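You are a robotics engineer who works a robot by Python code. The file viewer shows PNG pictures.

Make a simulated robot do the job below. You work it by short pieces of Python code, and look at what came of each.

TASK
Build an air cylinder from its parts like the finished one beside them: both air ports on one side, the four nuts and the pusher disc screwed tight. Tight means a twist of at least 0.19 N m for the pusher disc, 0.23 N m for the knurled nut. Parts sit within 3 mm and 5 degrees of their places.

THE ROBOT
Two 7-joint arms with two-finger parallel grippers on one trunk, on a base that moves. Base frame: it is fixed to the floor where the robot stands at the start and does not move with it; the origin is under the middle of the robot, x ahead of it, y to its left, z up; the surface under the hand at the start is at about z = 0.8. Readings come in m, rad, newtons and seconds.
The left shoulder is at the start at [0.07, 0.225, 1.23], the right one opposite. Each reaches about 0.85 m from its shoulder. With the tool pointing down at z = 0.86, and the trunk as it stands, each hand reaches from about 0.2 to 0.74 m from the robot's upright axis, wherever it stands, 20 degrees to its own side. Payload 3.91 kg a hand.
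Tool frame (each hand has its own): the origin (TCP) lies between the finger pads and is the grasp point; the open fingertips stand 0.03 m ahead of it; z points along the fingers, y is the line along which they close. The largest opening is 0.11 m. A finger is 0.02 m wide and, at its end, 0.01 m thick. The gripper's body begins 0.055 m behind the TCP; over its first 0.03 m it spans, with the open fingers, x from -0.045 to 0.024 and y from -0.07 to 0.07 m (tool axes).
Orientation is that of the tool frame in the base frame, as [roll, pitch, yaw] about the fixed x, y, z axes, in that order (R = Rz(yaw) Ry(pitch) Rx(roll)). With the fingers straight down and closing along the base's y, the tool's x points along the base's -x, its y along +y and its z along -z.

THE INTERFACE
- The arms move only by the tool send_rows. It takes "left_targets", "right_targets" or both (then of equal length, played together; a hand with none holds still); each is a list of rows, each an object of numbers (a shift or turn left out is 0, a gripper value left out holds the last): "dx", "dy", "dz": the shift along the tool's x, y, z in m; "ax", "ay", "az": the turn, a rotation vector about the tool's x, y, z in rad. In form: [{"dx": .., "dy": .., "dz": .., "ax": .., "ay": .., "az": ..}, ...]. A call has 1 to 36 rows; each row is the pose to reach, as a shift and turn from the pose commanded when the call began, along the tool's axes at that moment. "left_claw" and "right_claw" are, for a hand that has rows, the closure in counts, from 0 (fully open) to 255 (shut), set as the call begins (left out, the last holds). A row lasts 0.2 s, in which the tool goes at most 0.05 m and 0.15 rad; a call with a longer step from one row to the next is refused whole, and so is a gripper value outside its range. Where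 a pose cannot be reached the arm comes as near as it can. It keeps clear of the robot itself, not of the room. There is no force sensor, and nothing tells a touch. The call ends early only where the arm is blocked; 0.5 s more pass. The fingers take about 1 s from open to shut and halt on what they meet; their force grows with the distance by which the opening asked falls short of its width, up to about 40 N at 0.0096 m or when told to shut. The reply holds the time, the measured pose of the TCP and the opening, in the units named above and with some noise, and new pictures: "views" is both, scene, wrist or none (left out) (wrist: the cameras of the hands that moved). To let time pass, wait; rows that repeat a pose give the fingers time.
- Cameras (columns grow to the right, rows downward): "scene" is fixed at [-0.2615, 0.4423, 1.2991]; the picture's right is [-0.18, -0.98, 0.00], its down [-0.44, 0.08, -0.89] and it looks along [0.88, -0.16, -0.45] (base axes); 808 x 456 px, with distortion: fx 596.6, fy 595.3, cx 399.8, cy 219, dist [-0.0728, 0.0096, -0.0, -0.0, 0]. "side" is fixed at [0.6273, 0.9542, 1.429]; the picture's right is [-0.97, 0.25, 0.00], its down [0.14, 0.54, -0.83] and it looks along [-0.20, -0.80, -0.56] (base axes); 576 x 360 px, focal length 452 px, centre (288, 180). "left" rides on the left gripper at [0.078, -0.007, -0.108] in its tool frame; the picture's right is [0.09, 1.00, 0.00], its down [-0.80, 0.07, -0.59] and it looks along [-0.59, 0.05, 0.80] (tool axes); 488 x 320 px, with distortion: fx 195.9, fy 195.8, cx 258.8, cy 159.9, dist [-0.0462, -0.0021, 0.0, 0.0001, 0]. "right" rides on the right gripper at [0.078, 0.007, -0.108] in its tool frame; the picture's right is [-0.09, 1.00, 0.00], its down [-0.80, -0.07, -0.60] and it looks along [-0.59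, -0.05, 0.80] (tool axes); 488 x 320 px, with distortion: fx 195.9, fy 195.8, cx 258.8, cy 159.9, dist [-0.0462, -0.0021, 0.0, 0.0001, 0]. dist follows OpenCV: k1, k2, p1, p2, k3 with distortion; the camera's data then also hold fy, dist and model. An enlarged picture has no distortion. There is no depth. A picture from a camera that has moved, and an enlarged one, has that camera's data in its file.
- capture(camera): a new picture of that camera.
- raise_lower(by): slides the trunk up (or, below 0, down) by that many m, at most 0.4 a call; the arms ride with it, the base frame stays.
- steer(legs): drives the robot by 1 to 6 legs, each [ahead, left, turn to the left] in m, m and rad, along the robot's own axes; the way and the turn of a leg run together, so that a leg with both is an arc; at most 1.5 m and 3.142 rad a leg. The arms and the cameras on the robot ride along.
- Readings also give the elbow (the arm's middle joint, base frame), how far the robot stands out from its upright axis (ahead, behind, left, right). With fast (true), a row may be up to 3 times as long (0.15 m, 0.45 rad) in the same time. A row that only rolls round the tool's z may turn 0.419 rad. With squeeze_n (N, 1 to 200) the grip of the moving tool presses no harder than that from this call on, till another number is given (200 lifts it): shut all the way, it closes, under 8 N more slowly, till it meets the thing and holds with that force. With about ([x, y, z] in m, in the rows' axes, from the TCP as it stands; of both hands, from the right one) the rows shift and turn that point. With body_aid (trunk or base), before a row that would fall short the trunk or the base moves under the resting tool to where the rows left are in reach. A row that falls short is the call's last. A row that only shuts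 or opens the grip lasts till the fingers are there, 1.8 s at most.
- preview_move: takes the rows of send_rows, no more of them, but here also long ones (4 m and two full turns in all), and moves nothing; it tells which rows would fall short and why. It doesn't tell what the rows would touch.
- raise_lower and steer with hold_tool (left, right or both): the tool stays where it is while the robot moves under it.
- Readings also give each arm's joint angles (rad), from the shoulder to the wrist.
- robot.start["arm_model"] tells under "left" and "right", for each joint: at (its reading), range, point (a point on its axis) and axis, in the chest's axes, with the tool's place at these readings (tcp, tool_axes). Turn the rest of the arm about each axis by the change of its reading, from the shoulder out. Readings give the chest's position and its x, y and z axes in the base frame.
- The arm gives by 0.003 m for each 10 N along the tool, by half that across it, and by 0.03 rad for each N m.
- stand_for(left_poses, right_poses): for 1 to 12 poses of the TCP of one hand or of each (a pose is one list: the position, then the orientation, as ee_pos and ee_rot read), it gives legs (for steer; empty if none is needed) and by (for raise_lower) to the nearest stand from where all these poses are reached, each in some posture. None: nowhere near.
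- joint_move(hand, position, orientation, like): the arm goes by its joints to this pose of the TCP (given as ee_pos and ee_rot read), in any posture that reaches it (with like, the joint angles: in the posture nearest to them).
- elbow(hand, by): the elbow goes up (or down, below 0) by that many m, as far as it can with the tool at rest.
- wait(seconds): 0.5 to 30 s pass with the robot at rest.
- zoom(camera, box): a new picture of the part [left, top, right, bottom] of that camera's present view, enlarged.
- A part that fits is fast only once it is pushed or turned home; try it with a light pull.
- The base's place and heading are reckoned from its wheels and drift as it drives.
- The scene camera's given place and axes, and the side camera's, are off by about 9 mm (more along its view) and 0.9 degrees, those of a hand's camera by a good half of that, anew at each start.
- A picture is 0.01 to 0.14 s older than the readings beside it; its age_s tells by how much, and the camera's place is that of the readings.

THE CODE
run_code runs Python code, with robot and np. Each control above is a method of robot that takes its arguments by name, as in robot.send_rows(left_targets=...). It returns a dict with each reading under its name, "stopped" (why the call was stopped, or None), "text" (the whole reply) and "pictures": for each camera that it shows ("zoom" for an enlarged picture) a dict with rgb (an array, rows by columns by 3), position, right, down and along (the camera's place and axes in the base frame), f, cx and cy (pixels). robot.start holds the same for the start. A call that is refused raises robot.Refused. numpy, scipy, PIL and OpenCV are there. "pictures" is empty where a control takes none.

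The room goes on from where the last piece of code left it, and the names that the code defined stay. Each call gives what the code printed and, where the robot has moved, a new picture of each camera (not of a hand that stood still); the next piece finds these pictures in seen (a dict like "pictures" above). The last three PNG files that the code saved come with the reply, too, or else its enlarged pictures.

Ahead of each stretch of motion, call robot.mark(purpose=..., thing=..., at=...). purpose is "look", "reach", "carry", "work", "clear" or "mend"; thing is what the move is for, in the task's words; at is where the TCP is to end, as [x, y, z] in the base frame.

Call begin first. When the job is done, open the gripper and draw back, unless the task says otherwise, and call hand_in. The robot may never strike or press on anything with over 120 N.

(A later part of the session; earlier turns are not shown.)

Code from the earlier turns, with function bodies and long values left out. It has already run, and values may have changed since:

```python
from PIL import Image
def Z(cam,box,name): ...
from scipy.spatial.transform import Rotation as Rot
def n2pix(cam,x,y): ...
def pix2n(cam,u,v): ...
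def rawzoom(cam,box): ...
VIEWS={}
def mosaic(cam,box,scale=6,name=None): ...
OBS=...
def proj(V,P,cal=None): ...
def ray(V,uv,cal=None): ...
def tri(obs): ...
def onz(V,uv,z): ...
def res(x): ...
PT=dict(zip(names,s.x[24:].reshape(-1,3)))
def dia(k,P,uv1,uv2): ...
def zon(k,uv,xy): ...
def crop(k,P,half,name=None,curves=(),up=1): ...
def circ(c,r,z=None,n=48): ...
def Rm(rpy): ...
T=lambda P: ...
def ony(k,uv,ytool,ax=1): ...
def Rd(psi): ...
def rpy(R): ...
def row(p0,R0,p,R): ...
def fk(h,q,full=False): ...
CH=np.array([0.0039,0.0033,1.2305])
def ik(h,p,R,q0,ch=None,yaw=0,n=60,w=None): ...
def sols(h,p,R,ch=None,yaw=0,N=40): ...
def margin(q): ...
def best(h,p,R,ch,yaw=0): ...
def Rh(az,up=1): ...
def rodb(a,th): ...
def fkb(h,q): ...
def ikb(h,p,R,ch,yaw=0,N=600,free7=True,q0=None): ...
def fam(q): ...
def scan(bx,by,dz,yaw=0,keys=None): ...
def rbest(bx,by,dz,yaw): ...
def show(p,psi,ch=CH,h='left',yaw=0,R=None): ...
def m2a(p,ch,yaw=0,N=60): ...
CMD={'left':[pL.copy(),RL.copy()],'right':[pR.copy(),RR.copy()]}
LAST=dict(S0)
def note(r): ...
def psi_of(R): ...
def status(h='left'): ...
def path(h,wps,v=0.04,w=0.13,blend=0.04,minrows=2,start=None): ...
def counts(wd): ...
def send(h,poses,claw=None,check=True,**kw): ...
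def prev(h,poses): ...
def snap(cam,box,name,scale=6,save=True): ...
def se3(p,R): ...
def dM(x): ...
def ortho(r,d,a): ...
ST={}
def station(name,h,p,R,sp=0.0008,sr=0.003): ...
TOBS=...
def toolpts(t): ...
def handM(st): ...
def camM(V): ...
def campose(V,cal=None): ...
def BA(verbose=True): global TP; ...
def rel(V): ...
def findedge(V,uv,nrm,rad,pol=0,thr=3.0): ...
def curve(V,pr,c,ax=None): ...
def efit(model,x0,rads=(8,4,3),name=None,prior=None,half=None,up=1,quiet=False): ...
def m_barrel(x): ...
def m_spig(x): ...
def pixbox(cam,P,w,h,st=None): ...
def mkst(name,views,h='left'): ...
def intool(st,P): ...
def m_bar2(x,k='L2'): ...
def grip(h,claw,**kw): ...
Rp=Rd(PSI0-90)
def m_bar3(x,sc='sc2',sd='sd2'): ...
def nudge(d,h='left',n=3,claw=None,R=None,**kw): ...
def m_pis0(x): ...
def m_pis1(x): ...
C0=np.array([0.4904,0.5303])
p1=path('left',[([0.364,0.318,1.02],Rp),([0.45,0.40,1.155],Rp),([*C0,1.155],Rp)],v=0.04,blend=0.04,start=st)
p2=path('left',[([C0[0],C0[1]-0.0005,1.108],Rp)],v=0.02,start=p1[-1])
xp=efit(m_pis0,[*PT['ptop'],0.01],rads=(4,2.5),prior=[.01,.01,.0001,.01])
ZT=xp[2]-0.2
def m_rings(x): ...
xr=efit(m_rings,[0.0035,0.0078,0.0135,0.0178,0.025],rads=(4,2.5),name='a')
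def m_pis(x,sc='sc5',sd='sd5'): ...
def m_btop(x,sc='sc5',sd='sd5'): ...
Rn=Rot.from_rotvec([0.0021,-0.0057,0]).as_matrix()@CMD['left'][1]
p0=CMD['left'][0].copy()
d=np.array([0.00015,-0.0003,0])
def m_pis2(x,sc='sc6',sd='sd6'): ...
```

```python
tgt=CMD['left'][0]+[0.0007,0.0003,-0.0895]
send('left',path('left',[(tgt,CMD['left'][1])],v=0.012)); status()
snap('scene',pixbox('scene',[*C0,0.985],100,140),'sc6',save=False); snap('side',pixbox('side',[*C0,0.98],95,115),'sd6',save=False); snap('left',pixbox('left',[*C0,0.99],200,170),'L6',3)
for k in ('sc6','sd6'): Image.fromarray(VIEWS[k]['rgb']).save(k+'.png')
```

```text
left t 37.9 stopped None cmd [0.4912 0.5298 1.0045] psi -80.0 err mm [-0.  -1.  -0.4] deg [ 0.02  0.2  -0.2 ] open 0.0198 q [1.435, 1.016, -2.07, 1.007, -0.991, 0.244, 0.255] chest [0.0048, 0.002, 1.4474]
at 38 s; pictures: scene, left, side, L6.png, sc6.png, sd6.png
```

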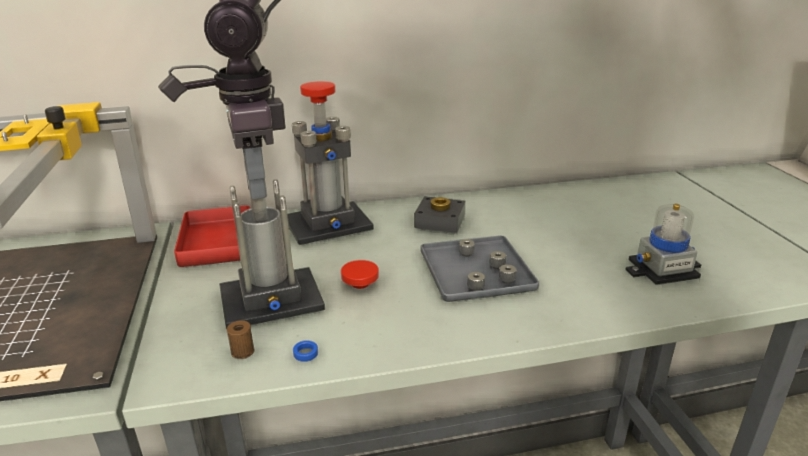

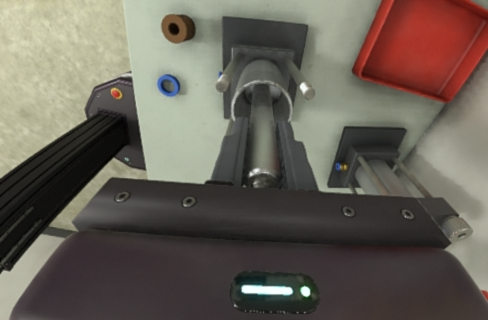

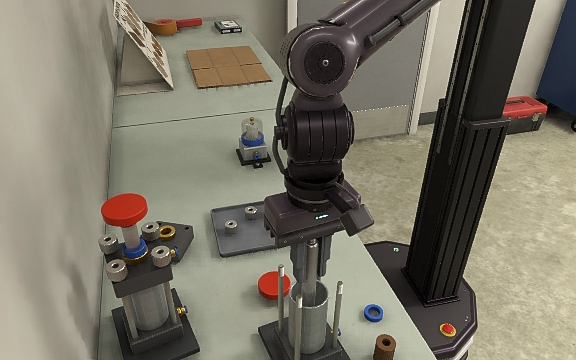

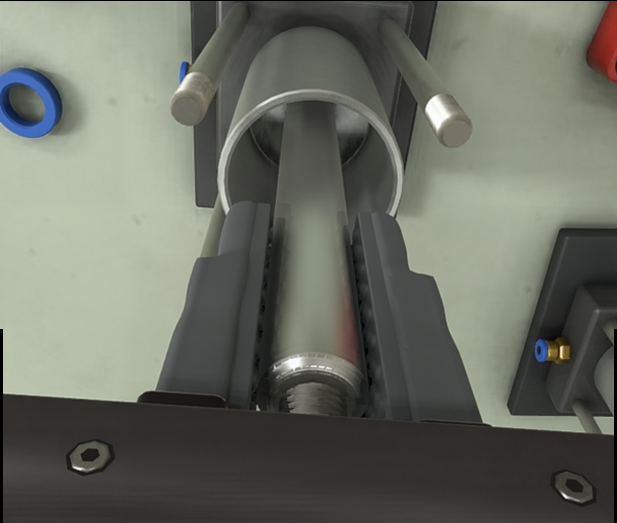

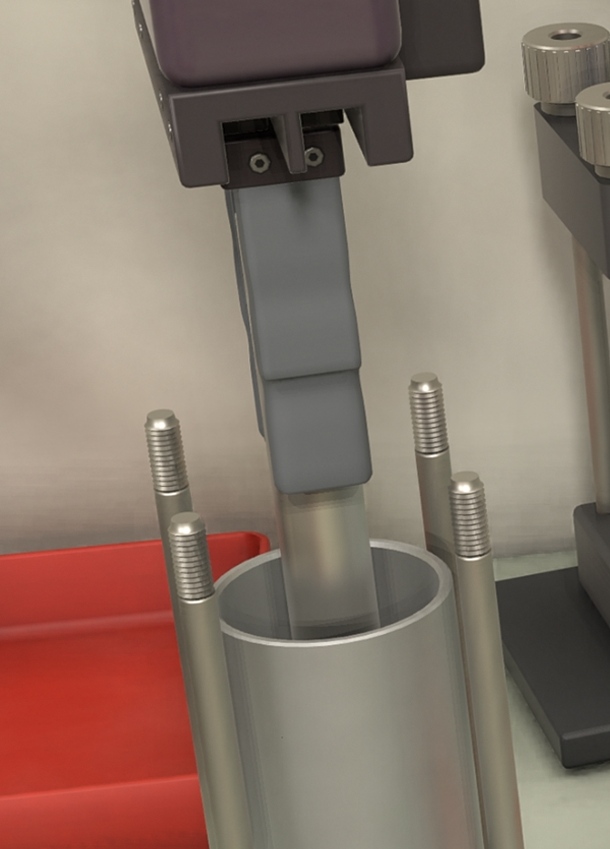

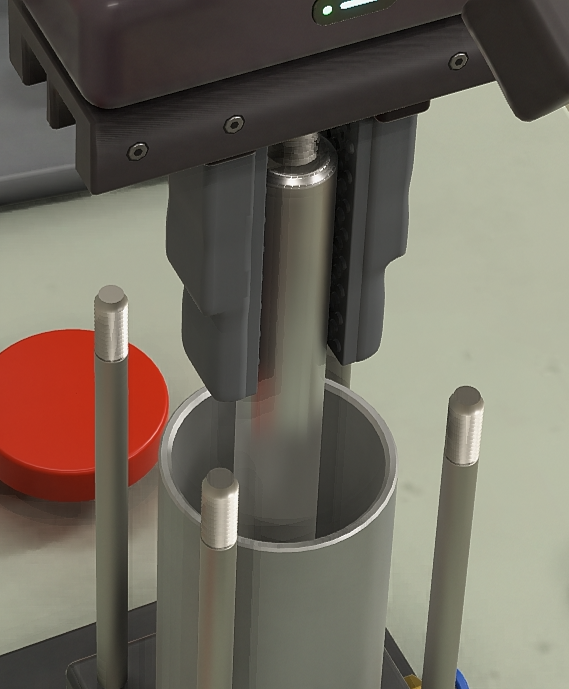

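```python
K2=[('cap',[0.695,0.228,0.853]),('capup',[0.62,0.3,1.06]),('asm_hi',[0.49,0.53,1.118]),('nutA',[0.566,0.212,0.85]),('nutC',[0.474,0.172,0.85]),('ring',[0.358,0.483,0.832]),('ringup',[0.44,0.51,1.09]),('FL',[0.515,0.565,1.017]),('NL',[0.456,0.555,1.017]),('NR',[0.466,0.496,1.017])]
print([k[0] for k in K2])
for bx,by,yaw in [(0.17,0.17,0),(0.2,0.17,0),(0.2,0.22,0),(0.23,0.2,0),(0.2,0.13,0.2),(0.23,0.15,0.25),(0.23,0.2,0.2),(0.18,0.24,-0.15)]:
  for dz in (0.15,0.21):
    ch=CH+[bx,by,dz]; print(bx,by,yaw,dz,np.round([m2a(p,ch,yaw) for n,p in K2],2),rbest(bx,by,dz,yaw)[:3])
V=dict(cam='scene',f=596.6,cx=399.8,cy=219)
for uv,z in [((620,452),0.0),((640,352),0.74),((180,425),0.74),((690,455),0.15)]:
    x,y=pix2n('scene',*uv); p,d=ray(V,(399.8+596.6*x,219+596.6*y)); print(uv,p+d*(z-p[2])/d[2])
```

```text
['cap', 'capup', 'asm_hi', 'nutA', 'nutC', 'ring', 'ringup', 'FL', 'NL', 'NR']
0.17 0.17 0 0.15 [ 0.46  0.39 -1.    0.5   0.47  0.51 -1.    0.25 -1.    0.24] (np.float64(0.3), 90, 1)
0.17 0.17 0 0.21 [ 0.28  0.42  0.1   0.56  0.54  0.58 -1.    0.44 -1.    0.38] (np.float64(0.2), 70, 1)
0.2 0.17 0 0.15 [ 0.49  0.39 -1.    0.5   0.45  0.47 -1.   -1.   -1.   -1.  ] (np.float64(0.32), 90, 1)
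0.2 0.17 0 0.21 [ 0.43  0.42 -1.    0.56  0.53  0.69 -1.    0.45 -1.    0.3 ] (np.float64(0.22), 90, -1)
0.2 0.22 0 0.15 [ 0.4   0.42 -1.    0.48  0.39  0.44 -1.    0.26 -1.    0.12] (np.float64(0.49), 90, -1)
0.2 0.22 0 0.21 [0.24 0.43 0.13 0.49 0.44 0.66 0.02 0.44 0.28 0.26] (np.float64(0.41), 90, -1)
0.23 0.2 0 0.15 [ 0.49  0.41 -1.    0.48  0.42  0.42 -1.   -1.   -1.    0.05] (np.float64(0.44), 90, -1)
0.23 0.2 0 0.21 [ 0.44  0.41 -1.    0.53  0.48  0.48 -1.    0.4  -1.    0.2 ] (np.float64(0.36), 90, -1)
0.2 0.13 0.2 0.15 [0.34 0.4  0.09 0.48 0.45 0.56 0.04 0.31 0.26 0.3 ] (np.float64(0.36), 90, -1)
0.2 0.13 0.2 0.21 [0.12 0.42 0.21 0.52 0.51 0.76 0.23 0.43 0.43 0.44] (np.float64(0.26), 90, -1)
0.23 0.15 0.25 0.15 [0.3  0.43 0.12 0.45 0.4  0.52 0.05 0.31 0.26 0.25] (np.float64(0.48), 90, -1)
0.23 0.15 0.25 0.21 [0.15 0.43 0.22 0.48 0.46 0.62 0.18 0.43 0.44 0.38] (np.float64(0.39), 90, -1)
0.23 0.2 0.2 0.15 [ 0.23  0.45  0.11  0.38  0.32  0.47 -1.    0.31  0.21  0.17] (np.float64(0.6), 90, -1)
0.23 0.2 0.2 0.21 [0.02 0.44 0.19 0.38 0.36 0.65 0.08 0.43 0.35 0.31] (np.float64(0.52), 90, -1)
0.18 0.24 -0.15 0.15 [ 0.5   0.38 -1.    0.49  0.45  0.43 -1.   -1.   -1.    0.07] (np.float64(0.43), 70, -1)
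0.18 0.24 -0.15 0.21 [ 0.41  0.42 -1.    0.55  0.49  0.65 -1.    0.4  -1.    0.22] (np.float64(0.36), 70, -1)
(620, 452) [ 0.776  -0.3125  0.    ]
(640, 352) [0.3491 0.0049 0.74  ]
(180, 425) [0.3191 0.6482 0.74  ]
(690, 455) [ 0.6121 -0.3876  0.15  ]
at 38 s; pictures: none, as the robot has not moved
```

```python
snap('scene',[560,320,808,456],'leg',3); snap('scene',[60,380,300,456],'leg2',3); snap('left',[60,40,200,200],'chas',4)
```

```text
at 38 s; pictures: leg.png, leg2.png, chas.png
```

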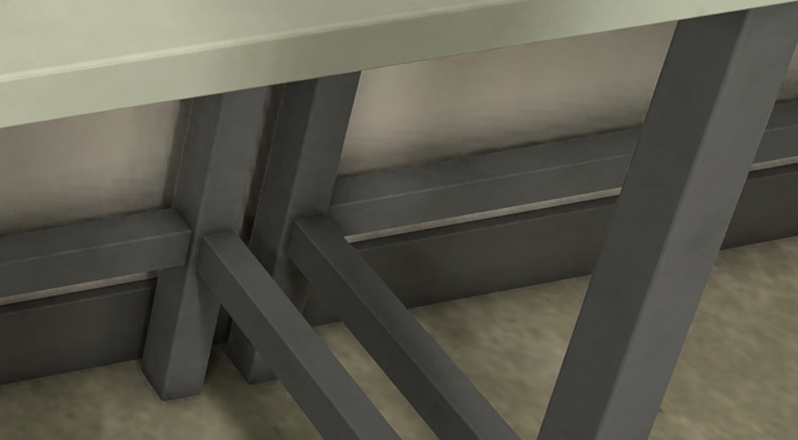

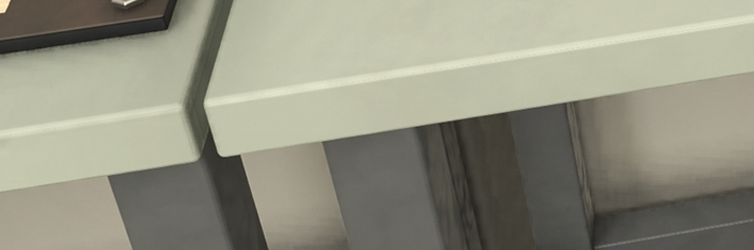

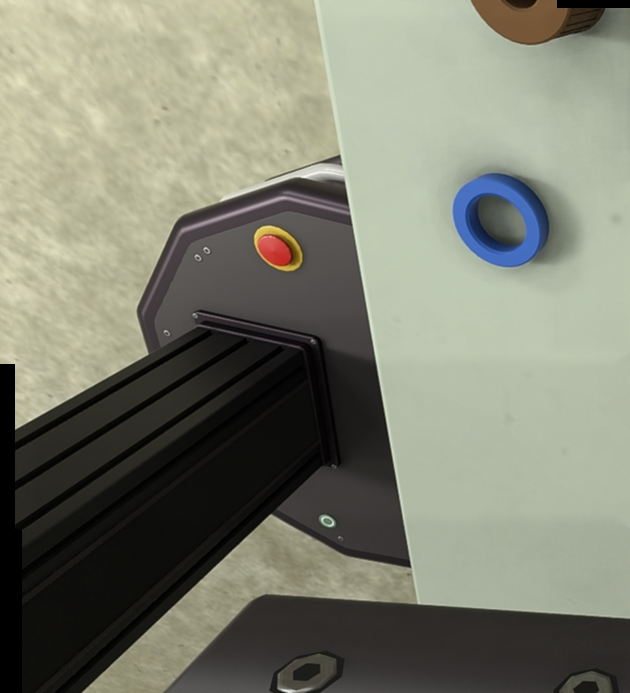

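```python
print(onz(VIEWS['leg'],(165,400),0.0),zon('leg',(700,200),[0.34,-0.3]),[ (lambda p,d:p+d*(0.335-p[0])/d[0])(*ray(VIEWS[k],uv)) for k,uv in (('leg',(690,200)),('leg2',(420,130)))])
for bx,by,yaw in [(0.11,0.2,0),(0.14,0.2,0),(0.14,0.24,0),(0.16,0.17,0.12),(0.18,0.17,0.15),(0.17,0.2,0.1)]:
    ch=CH+[bx,by,0.21]
    print(bx,by,yaw,'cap',np.round([m2a(K2[0][1],CH+[bx,by,dz],yaw) for dz in (0.05,0.1,0.14,0.18,0.21)],2),np.round([m2a(p,ch,yaw) for n,p in K2[1:]],2),rbest(bx,by,0.21,yaw))
```

```text
[ 0.7901 -0.2951  0.    ] [ 0.36   -0.2829  0.622 ] [array([ 0.335 , -0.2477,  0.65  ]), array([0.335 , 0.6381, 0.7298])]
0.11 0.2 0 cap [ 0.3   0.18 -1.   -1.   -1.  ] [0.42 0.24 0.41 0.44 0.72 0.25 0.44 0.43 0.43] (np.float64(0.26), 70, -1, array([ 0.42, -0.15, -1.49,  0.92,  0.26,  0.35,  0.51]), array([0.3 , 0.04, 1.17]))
0.14 0.2 0 cap [ 0.4   0.35  0.24 -1.   -1.  ] [0.42 0.19 0.47 0.46 0.75 0.21 0.44 0.44 0.42] (np.float64(0.29), 70, 1, array([ 0.38, -0.11, -1.53,  1.  ,  0.29,  0.31, -2.66]), array([0.32, 0.03, 1.17]))
0.14 0.24 0 cap [ 0.28  0.18  0.06 -1.   -1.  ] [0.43 0.25 0.35 0.36 0.73 0.18 0.44 0.41 0.4 ] (np.float64(0.43), 70, -1, array([ 0.37,  0.03, -1.52,  1.15,  0.29,  0.3 ,  0.48]), array([0.32, 0.03, 1.16]))
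0.16 0.17 0.12 cap [ 0.34  0.3   0.2   0.01 -1.  ] [0.43 0.24 0.45 0.46 0.62 0.26 0.44 0.44 0.43] (np.float64(0.31), 90, 1, array([ 0.54, -0.09, -1.54,  0.91,  0.08,  0.5 , -2.56]), array([0.4 , 0.02, 1.19]))
0.18 0.17 0.15 cap [ 0.35  0.32  0.25  0.09 -1.  ] [0.43 0.24 0.44 0.45 0.61 0.22 0.44 0.44 0.43] (np.float64(0.36), 90, 1, array([ 0.5 , -0.05, -1.53,  1.  ,  0.1 ,  0.45, -2.59]), array([0.42, 0.01, 1.18]))
0.17 0.2 0.1 cap [ 0.32  0.28  0.18  0.02 -1.  ] [0.42 0.24 0.39 0.42 0.71 0.18 0.43 0.43 0.4 ] (np.float64(0.41), 90, 1, array([ 0.53,  0.01, -1.58,  1.05,  0.1 ,  0.47, -2.56]), array([0.41, 0.02, 1.18]))
at 38 s; pictures: none, as the robot has not moved
```

```python
PSC=-25.2
p0=CMD['left'][0].copy()
pa=path('left',[([p0[0],p0[1],1.10],Rp),([0.555,0.028,1.11],Rd(PSC))],v=0.042,blend=0.02)
print(len(pa),prev('left',pa))
for p,R in pa[:7]: print(np.round(p,3))
```

```text
17 every row is in reach
[0.491 0.53  1.017]
[0.491 0.53  1.048]
[0.491 0.529 1.088]
[0.496 0.494 1.101]
[0.501 0.454 1.102]
[0.506 0.415 1.102]
[0.511 0.375 1.103]
at 38 s; pictures: scene, side
```

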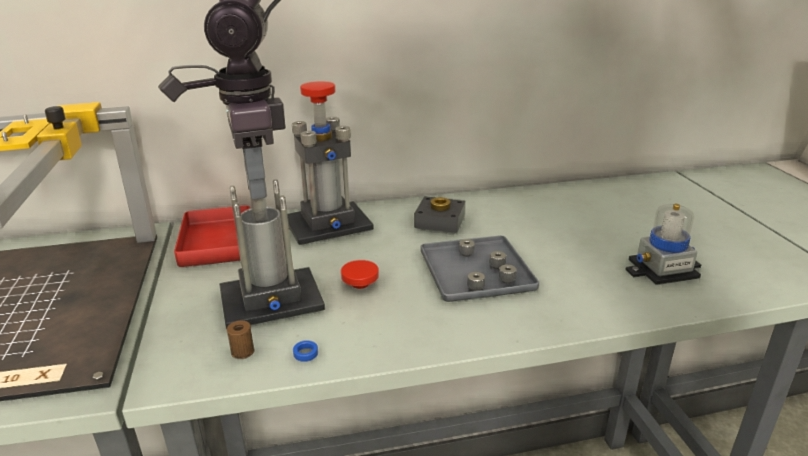

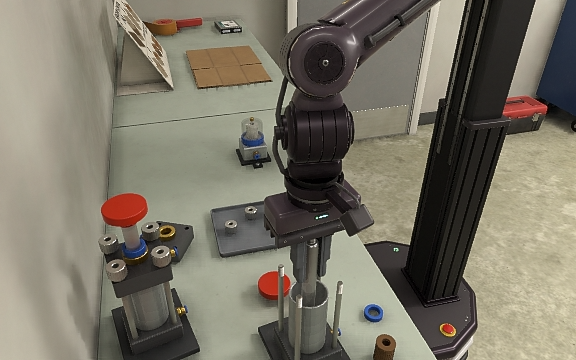

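```python
robot.mark(purpose='clear',thing='piston rod',at=[0.491,0.53,1.10])
grip('left',counts(0.034))
robot.mark(purpose='reach',thing='top cap of the air cylinder',at=[0.695,0.228,0.853])
send('left',pa,claw=counts(0.10)); status()
r=note(robot.steer(legs=[[0.14,0.2,0]])); print(r['text'])
```

```text
left t 43.4 stopped None cmd [0.555 0.028 1.11 ] psi -25.2 err mm [-0.5 -1.6 -1.1] deg [-0.16  0.14 -0.1 ] open 0.0999 q [1.63, 0.112, -1.943, 1.15, -1.253, 0.201, 2.189] chest [0.0056, -0.0031, 1.4469]
time_s: 45.8
left_ee_pos: [0.6966, 0.2269, 1.1096]
left_ee_rot: [-3.136, -0.002, 2.703]
left_opening: 0.0999
left_joint angles: [1.628, 0.113, -1.943, 1.15, -1.253, 0.201, 2.189]
left_elbow: [0.5096, 0.4354, 1.4574]
right_ee_pos: [0.5021, -0.0554, 1.374]
right_ee_rot: [3.141, -0.001, 2.445]
right_opening: 0.1099
right_joint angles: [2.899, 0.902, -2.395, 2.232, -1.428, 0.75, -2.96]
right_elbow: [0.2726, -0.2563, 1.6365]
trunk travel left (down, up): [-0.942, -0.002]
robot x, y, heading: [0.1438, 0.1981, -0.002]
stands out: [0.606, 0.265, 0.319, 0.528]
chest position: [0.1498, 0.1982, 1.4475]
chest axes: [[1.0, 0.0007, -0.0053], [-0.0007, 1.0, -0.0007], [0.0053, 0.0007, 1.0]]
at 46 s; pictures: scene, right, left, side
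```

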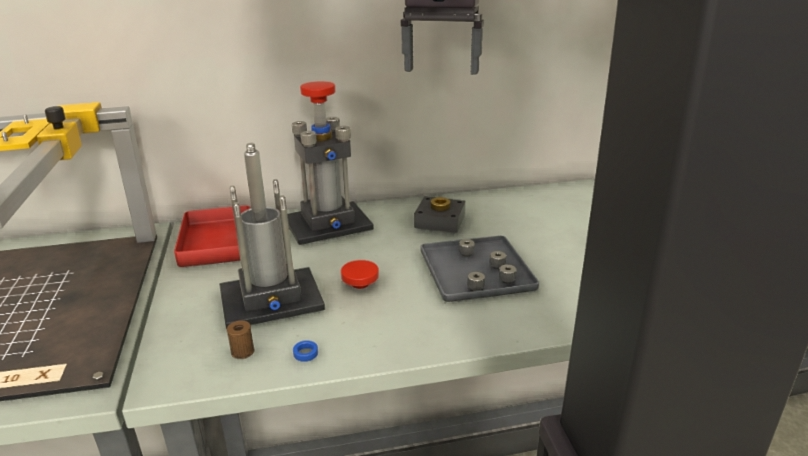

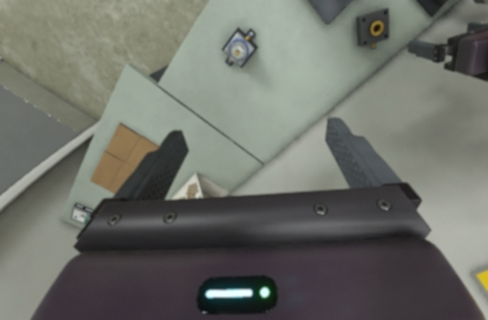

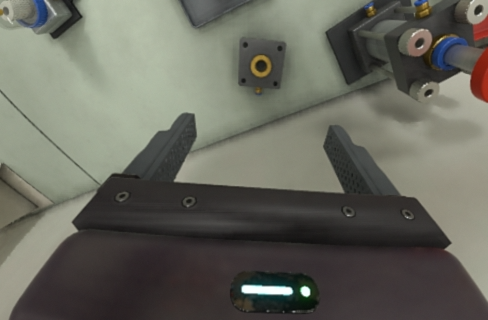

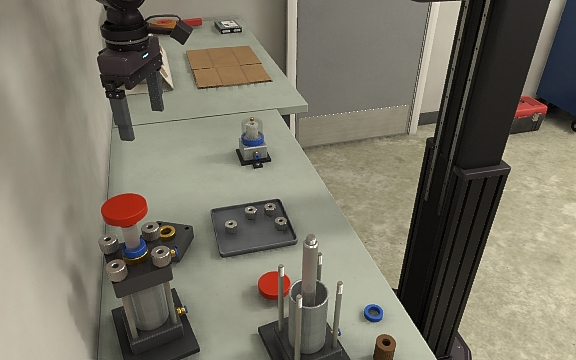

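```python
for h in CMD:
    Rz=Rot.from_euler('z',-0.001).as_matrix(); CMD[h]=[Rz@CMD[h][0]+[0.1430,0.2005,0],Rz@CMD[h][1]]
snap('left',[215,0,470,110],'L7',6); snap('scene',[380,0,515,76],'sc7'); snap('side',[90,20,186,140],'sd7')
```

```text
at 46 s; pictures: L7.png, sc7.png, sd7.png
```

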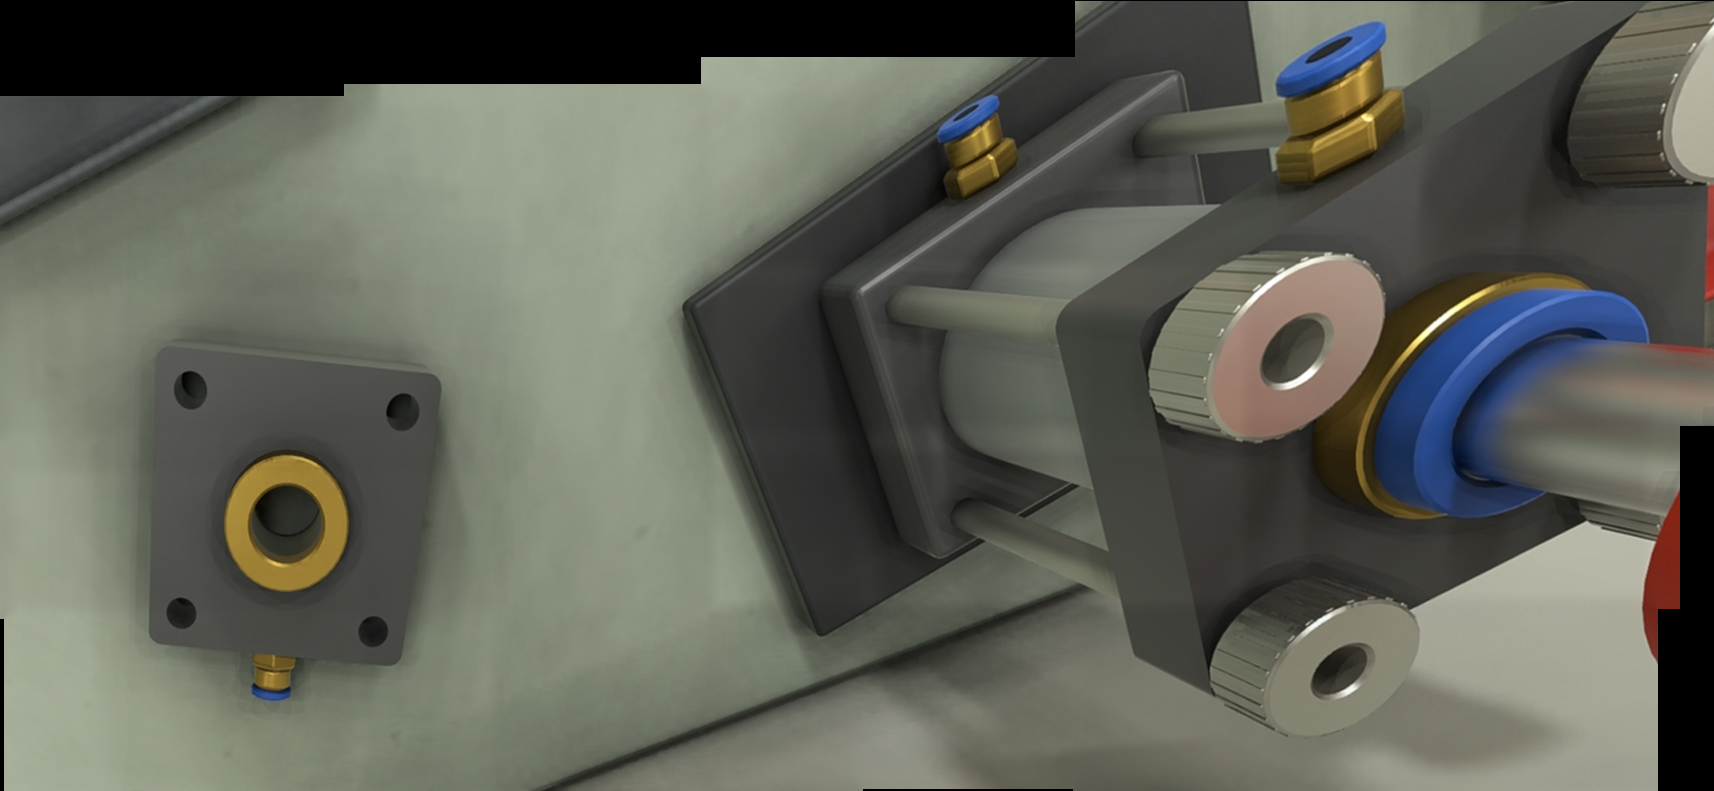

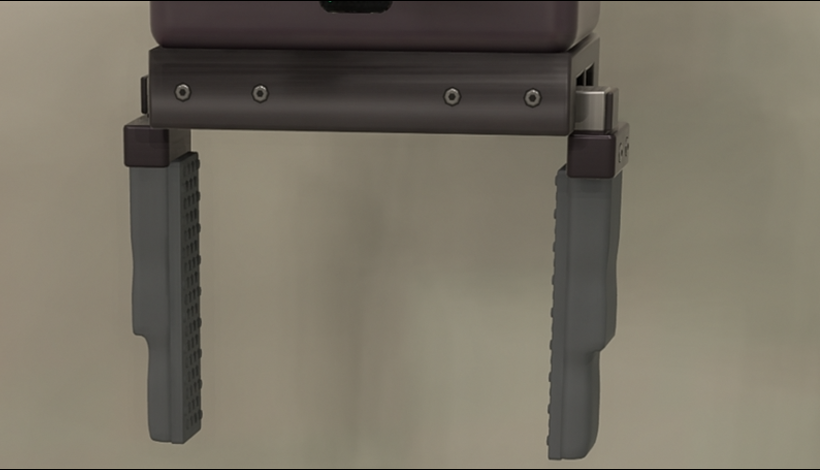

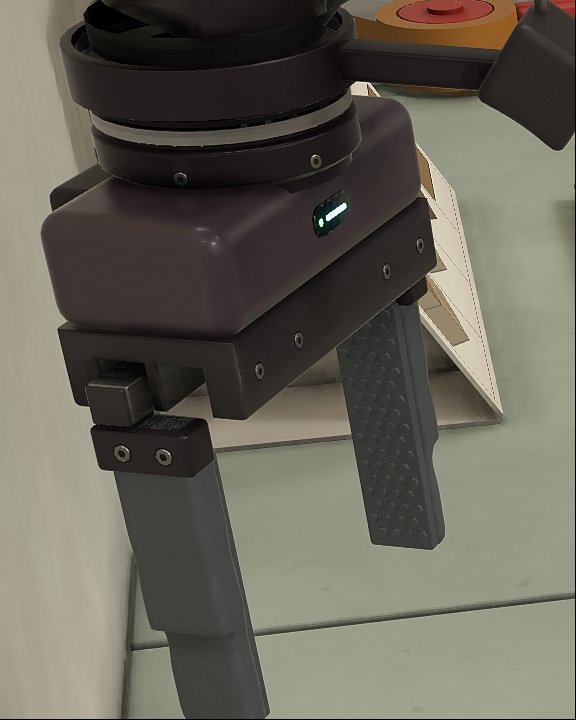

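```python
mkst('l7',['L7','sc7','sd7']); ST['l7']['sp']=0.004; ST['l7']['sr']=0.005
for n,uv in dict(cNR=(190,389),cNL=(402,411),cFL=(373,631),cFR=(181,612),bush=(286,523),fport0=(968,113),fport1=(1330,51),fNR=(1297,351),fFR=(1342,670)).items(): OBS[n]['L7']=uv
for n,a,b in zip(['s1','s2','s3','s4'],[(182,92),(260,93),(452,96),(533,97)],[(259,371),(298,340),(386,271),(420,244)]): TOBS[n].update(sc7=a,sd7=b)
BA()
for n in ['cNR','cNL','cFL','cFR','bush','rNL','rNR','rFL','rFR','spig','nutA','nutB','nutC','nutD','ring','disc','fNL','fdisc']: print(n,PT[n])
M=handM('l7'); print('hand-cmd',(M[:3,3]-CMD['left'][0])*1000,np.degrees(Rot.from_matrix(M[:3,:3]@CMD['left'][1].T).as_rotvec()))
print('hand-read',(M[:3,3]-LAST['left_ee_pos'])*1000,np.degrees(Rot.from_matrix(M[:3,:3]@Rm(LAST['left_ee_rot']).T).as_rotvec()))
def sqfit(P):  # order: NR,NL,FL,FR
    P=np.array(P)[:,:2]; c=P.mean(0); z=(P-c)@[1,1j]; ref=np.array([-1-1j,-1+1j,1+1j,1-1j]); w=(z*ref.conj()).sum()/8
    return c,np.degrees(np.angle(w)),2*abs(w)
CC,PSC,a_=sqfit([PT[n] for n in ('cNR','cNL','cFL','cFR')]); print('cap',CC,PSC,a_)
C0,PSI0,a_=sqfit([PT[n] for n in ('rNR','rNL','rFL','rFR')]); print('base',C0,PSI0,a_)
Rc=Rot.from_euler('z',PSC,degrees=True).as_matrix(); zc=PT['cNR'][2]
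for uv in [(153,490),(421,520),(300,359),(210,649)]: print('edge',(onz(VIEWS['L7'],uv,zc)-[*CC,zc])@Rc*1000)
corner=lambda a,b:np.array([*CC,0])+Rc@[a,b,0]
print('cap bottom',zon('sc0',(1340,827),corner(-0.038,-0.034)),zon('sc0',(1340,756),corner(-0.038,-0.034)))
snap('scene',pixbox('scene',[*C0,0.985],100,140),'sc8'); snap('side',pixbox('side',[*C0,0.98],95,115),'sd8')
```

```text
scene [ -8.6871   1.5147  -9.1791   6.5231 -20.5637   6.2811]
side [ 1.0824 -0.5603  6.1248  2.6819 -5.3948 -9.6585]
left [-1.1089  5.2836  5.3571  1.8355 -8.3122 -3.7909]
right [ 1.8122  2.7177  0.5425  1.3132  1.5325 -0.5233]
l0 [-0.4704 -0.9793  0.0751  1.1524  0.5354  0.7615]
r0 [-0.1755  0.1089 -0.0739 -0.2082  0.7915 -0.3402]
l1 [ 0.5632 -0.3936 -0.5303 -0.0816  0.5942  0.088 ]
l2 [ 0.  0.  0. -0.  0.  0.]
l3 [ 0.4977  0.5082  0.3806 -0.1346 -1.01   -2.1614]
l4 [-0.4115 -0.4592 -0.694  -0.818   0.5209 -0.1941]
l5 [ 0.2284  0.125   0.6796 -0.5686  0.8873  1.4947]
l7 [ 1.438   1.1924  0.4914  3.2978  1.0665 -0.9978]
TP [ 23.1216  46.008   25.2316 -66.5009   5.4565  71.7754 -51.0903] rms 0.4716831993164932
big [('bush', 'sd0', [-3.4, -0.3]), ('bush', 'L7', [-0.1, -2.0])]
cNR [0.6542 0.2135 0.8343]
cNL [0.6796 0.2678 0.8344]
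cFL [0.7342 0.2421 0.8344]
cFR [0.7085 0.1878 0.8344]
bush [0.6932 0.228  0.8461]
rNL [0.4558 0.5546 0.9801]
rNR [0.4661 0.4955 0.9801]
rFL [0.5147 0.5649 0.9801]
rFR [0.525  0.5059 0.9802]
spig [0.4904 0.5302 0.8481]
nutA [0.565  0.212  0.8276]
nutB [0.517  0.174  0.8276]
nutC [0.4737 0.1719 0.8277]
nutD [0.462  0.225  0.8277]
ring [0.3577 0.4818 0.811 ]
disc [0.5123 0.3944 0.828 ]
fNL [0.6851 0.4553 0.9944]
fdisc [0.7212 0.4328 1.0631]
hand-cmd [-1.3658  1.2721 -0.6533] [-0.2654  0.2559  0.1212]
hand-read [ 0.0619  2.3171 -0.2533] [-0.0243  0.0158 -0.0069]
cap [0.6941 0.2278] -25.255680010393167 0.06009022946576955
base [0.4904 0.5302] 9.936119601510699 0.0598780009344259
edge [ -3.6517 -39.8896   0.    ]
edge [-2.7604 39.6102  0.    ]
edge [-40.0104  -0.231    0.    ]
edge [ 40.1039 -20.689    0.    ]
cap bottom [0.6449 0.2119 0.8049] [0.6451 0.2126 0.8331]
at 46 s; pictures: sc8.png, sd8.png
```

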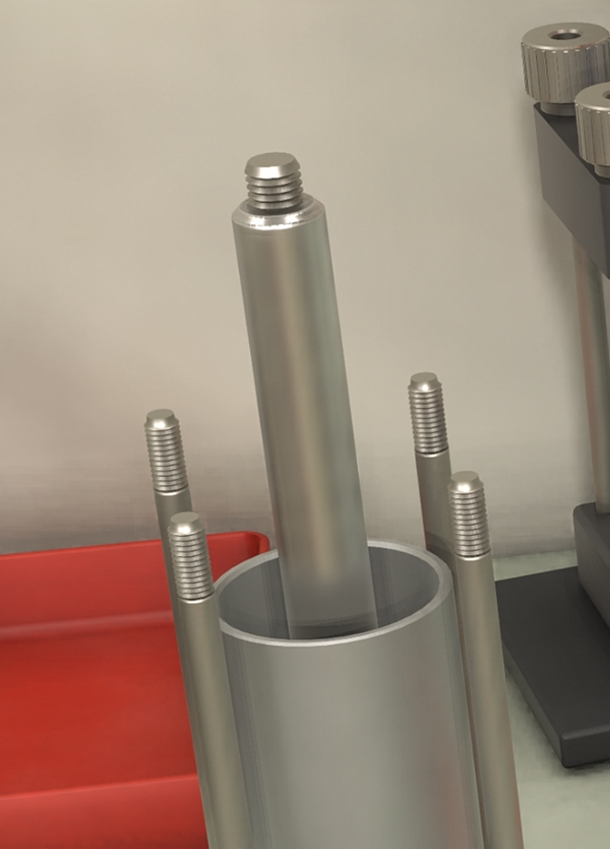

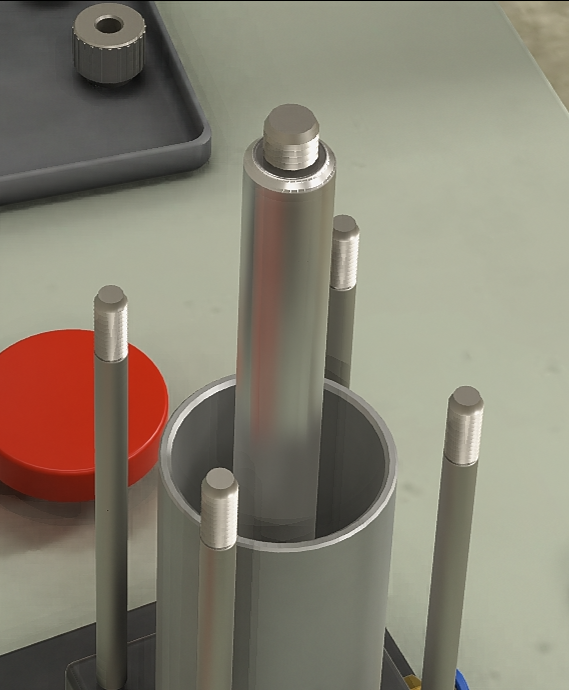

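```python
OBS['bush'].pop('sd0')
ptop=tri(dict(sc8=(272.5,159.5),sd8=(291.5,116.5))); print('piston top',ptop)
def onplane(k,uv,val,ax):
    M=handM(VIEWS[k]['st']); p,d=ray(VIEWS[k],uv); n=M[:3,ax]; P=p+d*((M[:3,3]+n*val-p)@n)/(d@n); return intool(VIEWS[k]['st'],P)*1000
print('tips',onplane('sc7',(175,443),0.0095,0),onplane('sc7',(556,459),0.0095,0),onplane('sc1',(140,769),0.0095,0),onplane('sc1',(705,870),0.0095,0))
print('body',onplane('sc7',(350,133),0.023,0),onplane('sc1',(450,402),0.023,0))
print('finger prof',[onplane('sc7',uv,0.011,0).round(1) for uv in [(130,170),(133,260),(133,334),(148,345),(148,420),(183,440),(180,170)]])
print('finger width',[onplane('sd7',uv,0.0635,1).round(1) for uv in [(113,472),(213,462),(131,545),(224,540),(140,585),(226,575),(151,629),(232,633)]])
# finished cylinder: heights
F0,FP,_=sqfit([PT[n] for n in ('fNR','fNL','fFL','fFR')]); print(F0,FP)
Rf=Rot.from_euler('z',FP,degrees=True).as_matrix()
def onface(k,uv,c,Rf,val,ax=0):
    p,d=ray(VIEWS[k],uv); n=Rf[:,ax]; P=p+d*((np.array([*c,0])+n*val-p)@n)/(d@n); return (P-[*c,0])@Rf*1000
print('fin cap top/bottom',onface('sc0',(700,381),F0,Rf,-0.04),onface('sc0',(760,455),F0,Rf,-0.04))
snap('scene',[280,75,365,175],'fin',6)
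```

```text
piston top [0.4911 0.5301 1.0476]
tips [ 9.5    53.1511 27.4829] [  9.5    -52.8004  27.4764] [ 9.5    57.1108 27.8137] [  9.5    -57.8938  27.8246]
body [ 23.       1.4544 -57.1415] [ 23.      -1.5358 -57.6676]
finger prof [array([ 11. ,  64.2, -44.9]), array([ 11. ,  63.8, -21.6]), array([11. , 64.2, -1.9]), array([11. , 60. ,  0.9]), array([11. , 60.4, 21.2]), array([11. , 50.4, 26.2]), array([ 11. ,  50.4, -45.2])]
finger width [array([-11.4,  63.5, -44.4]), array([ 16.5,  63.5, -49.5]), array([-11.2,  63.5, -24.7]), array([ 14.9,  63.5, -28.6]), array([-11.3,  63.5, -13.7]), array([ 13.4,  63.5, -18.9]), array([-11.1,  63.5,  -1.3]), array([11.5, 63.5, -2.5])]
[0.7216 0.4332] 13.87554777457568
fin cap top/bottom [-40.       1.8848 974.1306] [-40.     -17.1482 944.9064]
at 46 s; pictures: fin.png
```

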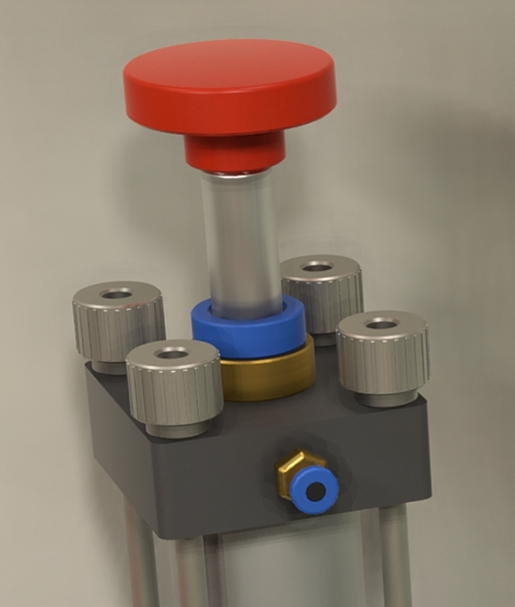

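```python
CMD['left'][0]+=np.array([-0.001,0.001,0]); CMD['right'][0]+=np.array([-0.001,0.001,0])
r=note(robot.raise_lower(by=-0.11)); 
for h in CMD: CMD[h][0][2]-=0.11
status(); print(LAST['trunk travel left (down, up)'])
pa=path('left',[([*CC,0.90],Rd(PSC)),([*CC,0.8535],Rd(PSC))],v=0.03)
send('left',pa); status()
snap('left',pixbox('left',[*CC,0.84],215,150),'L9',4); snap('scene',pixbox('scene',[*CC,0.87],135,100),'sc9')
```

```text
left t 47.8 stopped None cmd [0.697  0.2289 1.    ] psi -25.3 err mm [-2.3 -3.9 -1.3] deg [-0.21  0.04  0.01] open 0.0999 q [1.628, 0.112, -1.944, 1.148, -1.251, 0.201, 2.187] chest [0.1471, 0.1954, 1.3385]
[-0.832, 0.108]
left t 50.4 stopped None cmd [0.6941 0.2278 0.8535] psi -25.3 err mm [-0.3 -4.  -0.3] deg [-0.26  0.06  0.07] open 0.0999 q [1.323, -0.037, -2.056, 0.787, -1.051, 0.141, 2.054] chest [0.145, 0.194, 1.339]
at 50 s; pictures: scene, right, left, side, L9.png, sc9.png
```

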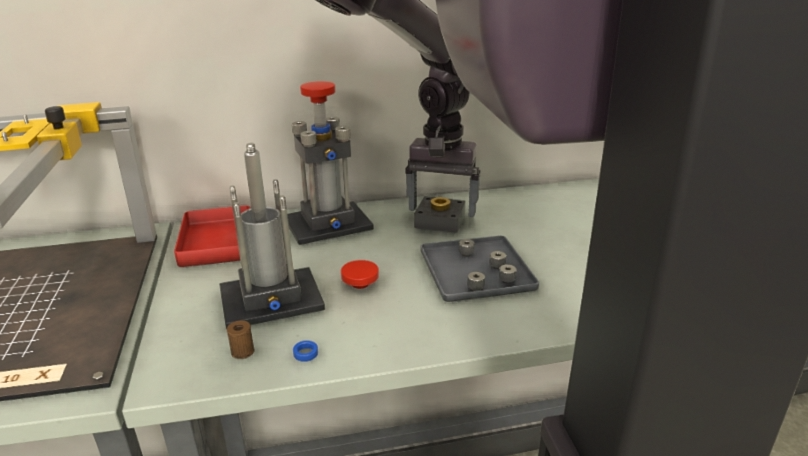

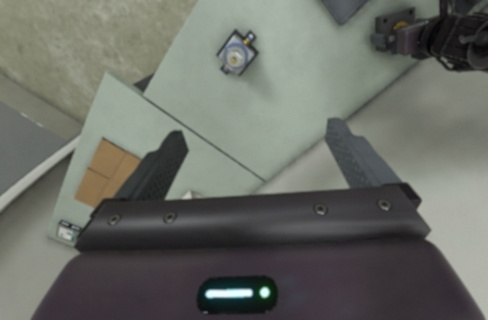

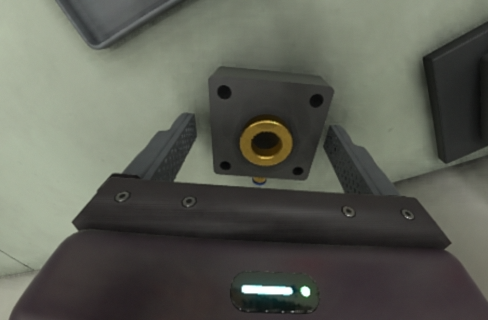

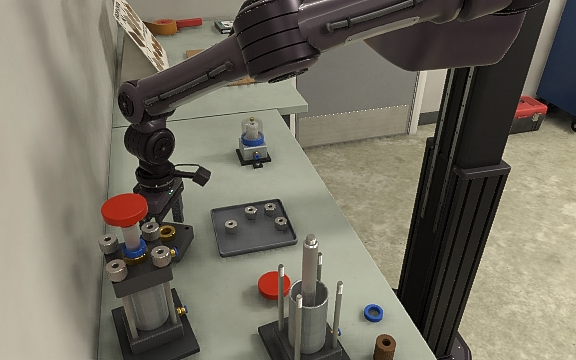

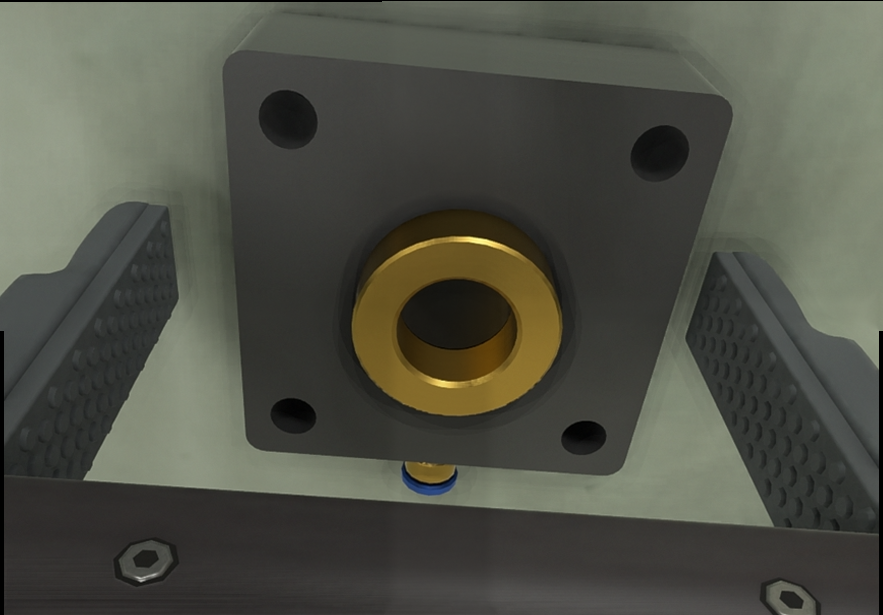

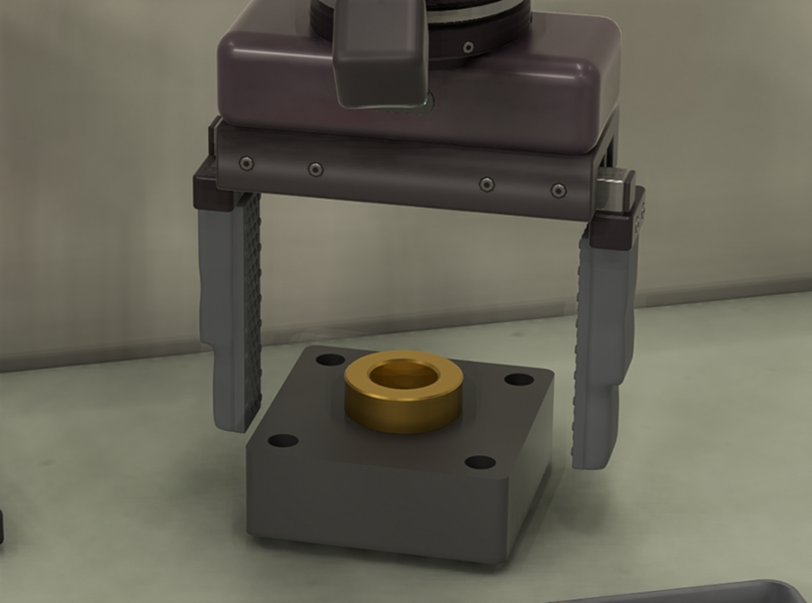

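```python
DOFF=np.array([0.0003,0.0023,0])   # vision minus reading since the drive
def mkst(name,views,h='left',sp=0.001,sr=0.003):
    V=VIEWS[views[0]]
    p=0.4*V['cmd'][h][0]+0.6*(V['read'][h][0]+DOFF); R=Rot.from_matrix([V['cmd'][h][1],V['read'][h][1],V['read'][h][1]]).mean().as_matrix()
    station(name,h,p,R,sp,sr)
    for k in views: VIEWS[k]['st']=name
mkst('l9',['L9','sc9'],sp=0.0015)
for n,a,b in zip(['cNR','cNL','cFR','cFL'],[(288,119),(660,153),(293,415),(583,437)],[(480,462),(283,440),(518,379),(330,359)]): OBS[n].update(L9=a,sc9=b)
for n,a in zip(['s1','s2','s3','s4'],[(247,163),(316,169),(487,184),(558,190)]): TOBS[n].update(sc9=a)
TOBS['s3']['L9']=(145,559);TOBS['s2']['L9']=(791,599)
BA()
def hinfo(st,h='left'):
    M=handM(st); print('hand',M[:3,3],'hand-cmd',np.round((M[:3,3]-CMD[h][0])*1000,2),np.round(np.degrees(Rot.from_matrix(M[:3,:3]@CMD[h][1].T).as_rotvec()),2),'hand-read',np.round((M[:3,3]-LAST[h+'_ee_pos'])*1000,2),np.round(np.degrees(Rot.from_matrix(M[:3,:3]@Rm(LAST[h+'_ee_rot']).T).as_rotvec()),2))
hinfo('l9')
H4=np.array([intool('l9',PT[n]) for n in ('cNR','cNL','cFL','cFR')])*1000; print(H4,H4.mean(0))
```

```text
scene [ -8.7682   1.5297  -9.2687   6.5742 -20.5809   6.1598]
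side [ 1.0088 -0.4247  5.8571  2.7614 -5.4261 -9.7002]
left [-1.1223  5.2549  5.3347  1.8114 -7.7562 -3.7475]
right [ 1.9066  2.768   0.5114  1.1314  1.4349 -0.5873]
l0 [-0.5265 -0.8951  0.0406  1.7126  0.3446  1.0037]
r0 [-0.1769  0.1147 -0.0772 -0.1533  0.7357 -0.3319]
l1 [ 0.4961 -0.3333 -0.5828  0.358   0.4397  0.4664]
l2 [-0. -0. -0. -0.  0. -0.]
l3 [ 0.5785  0.6026  0.4191  0.2356 -0.9822 -2.0089]
l4 [-0.3735 -0.3537 -0.6921 -0.7987  0.4914 -0.2213]
l5 [ 0.3021  0.1466  0.6773 -0.5941  0.9591  1.6398]
l7 [ 1.2592  1.3287  0.4334  3.7561  0.628  -1.1916]
l9 [ 0.6345 -1.822   0.1353 -4.7649  0.5242 -2.9449]
TP [ 23.1438  46.0029  25.2328 -66.4969   5.4573  71.7706 -51.0758] rms 0.4208598479821894
big [('bush', 'L1', [0.5, 1.8])]
hand [0.6928 0.2254 0.8532] hand-cmd [-1.36 -2.4  -0.31] [ 0.08 -0.05  0.21] hand-read [-1.04  1.6  -0.01] [ 0.35 -0.11  0.15]
[[ 29.7036 -27.0439  18.8703]
 [ 29.5619  33.0013  18.8523]
 [-30.7025  32.839   18.9305]
 [-30.3149 -27.2054  18.8097]] [-0.438   2.8978 18.8657]
at 50 s; pictures: none, as the robot has not moved
```

```python
st=[CMD['left'][0]+CMD['left'][1][:,1]*0.0028+[0,0,-0.0008],CMD['left'][1]]
send('left',[st],claw=255); print(LAST['left_opening'])
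if LAST['left_opening']>0.081: grip('left',255)
status()
assert 0.076<LAST['left_opening']<0.081
robot.mark(purpose='carry',thing='top cap onto the piston rod and tie rods',at=[*C0,0.992])
r=note(robot.raise_lower(by=0.105))
for h in CMD: CMD[h][0][2]+=0.105
status(); print(LAST['trunk travel left (down, up)'])
snap('left',pixbox('left',CMD['left'][0]+[0,0,-0.014],215,150),'L10',4)
```

```text
0.0794
left t 51.7 stopped None cmd [0.6953 0.2303 0.8527] psi -25.3 err mm [-0.8 -2.7  0.1] deg [-0.14  0.19  0.01] open 0.0794 q [1.323, -0.037, -2.058, 0.78, -1.052, 0.147, 2.046] chest [0.1447, 0.1941, 1.339]
left t 53.6 stopped None cmd [0.6953 0.2303 0.9577] psi -25.3 err mm [-1.4 -5.5 -0.8] deg [ 0.01  0.37 -0.05] open 0.0794 q [1.34, -0.038, -2.096, 0.803, -1.031, 0.173, 2.08] chest [0.1482, 0.195, 1.4421]
[-0.937, 0.003]
at 54 s; pictures: scene, right, left, side, L10.png
```

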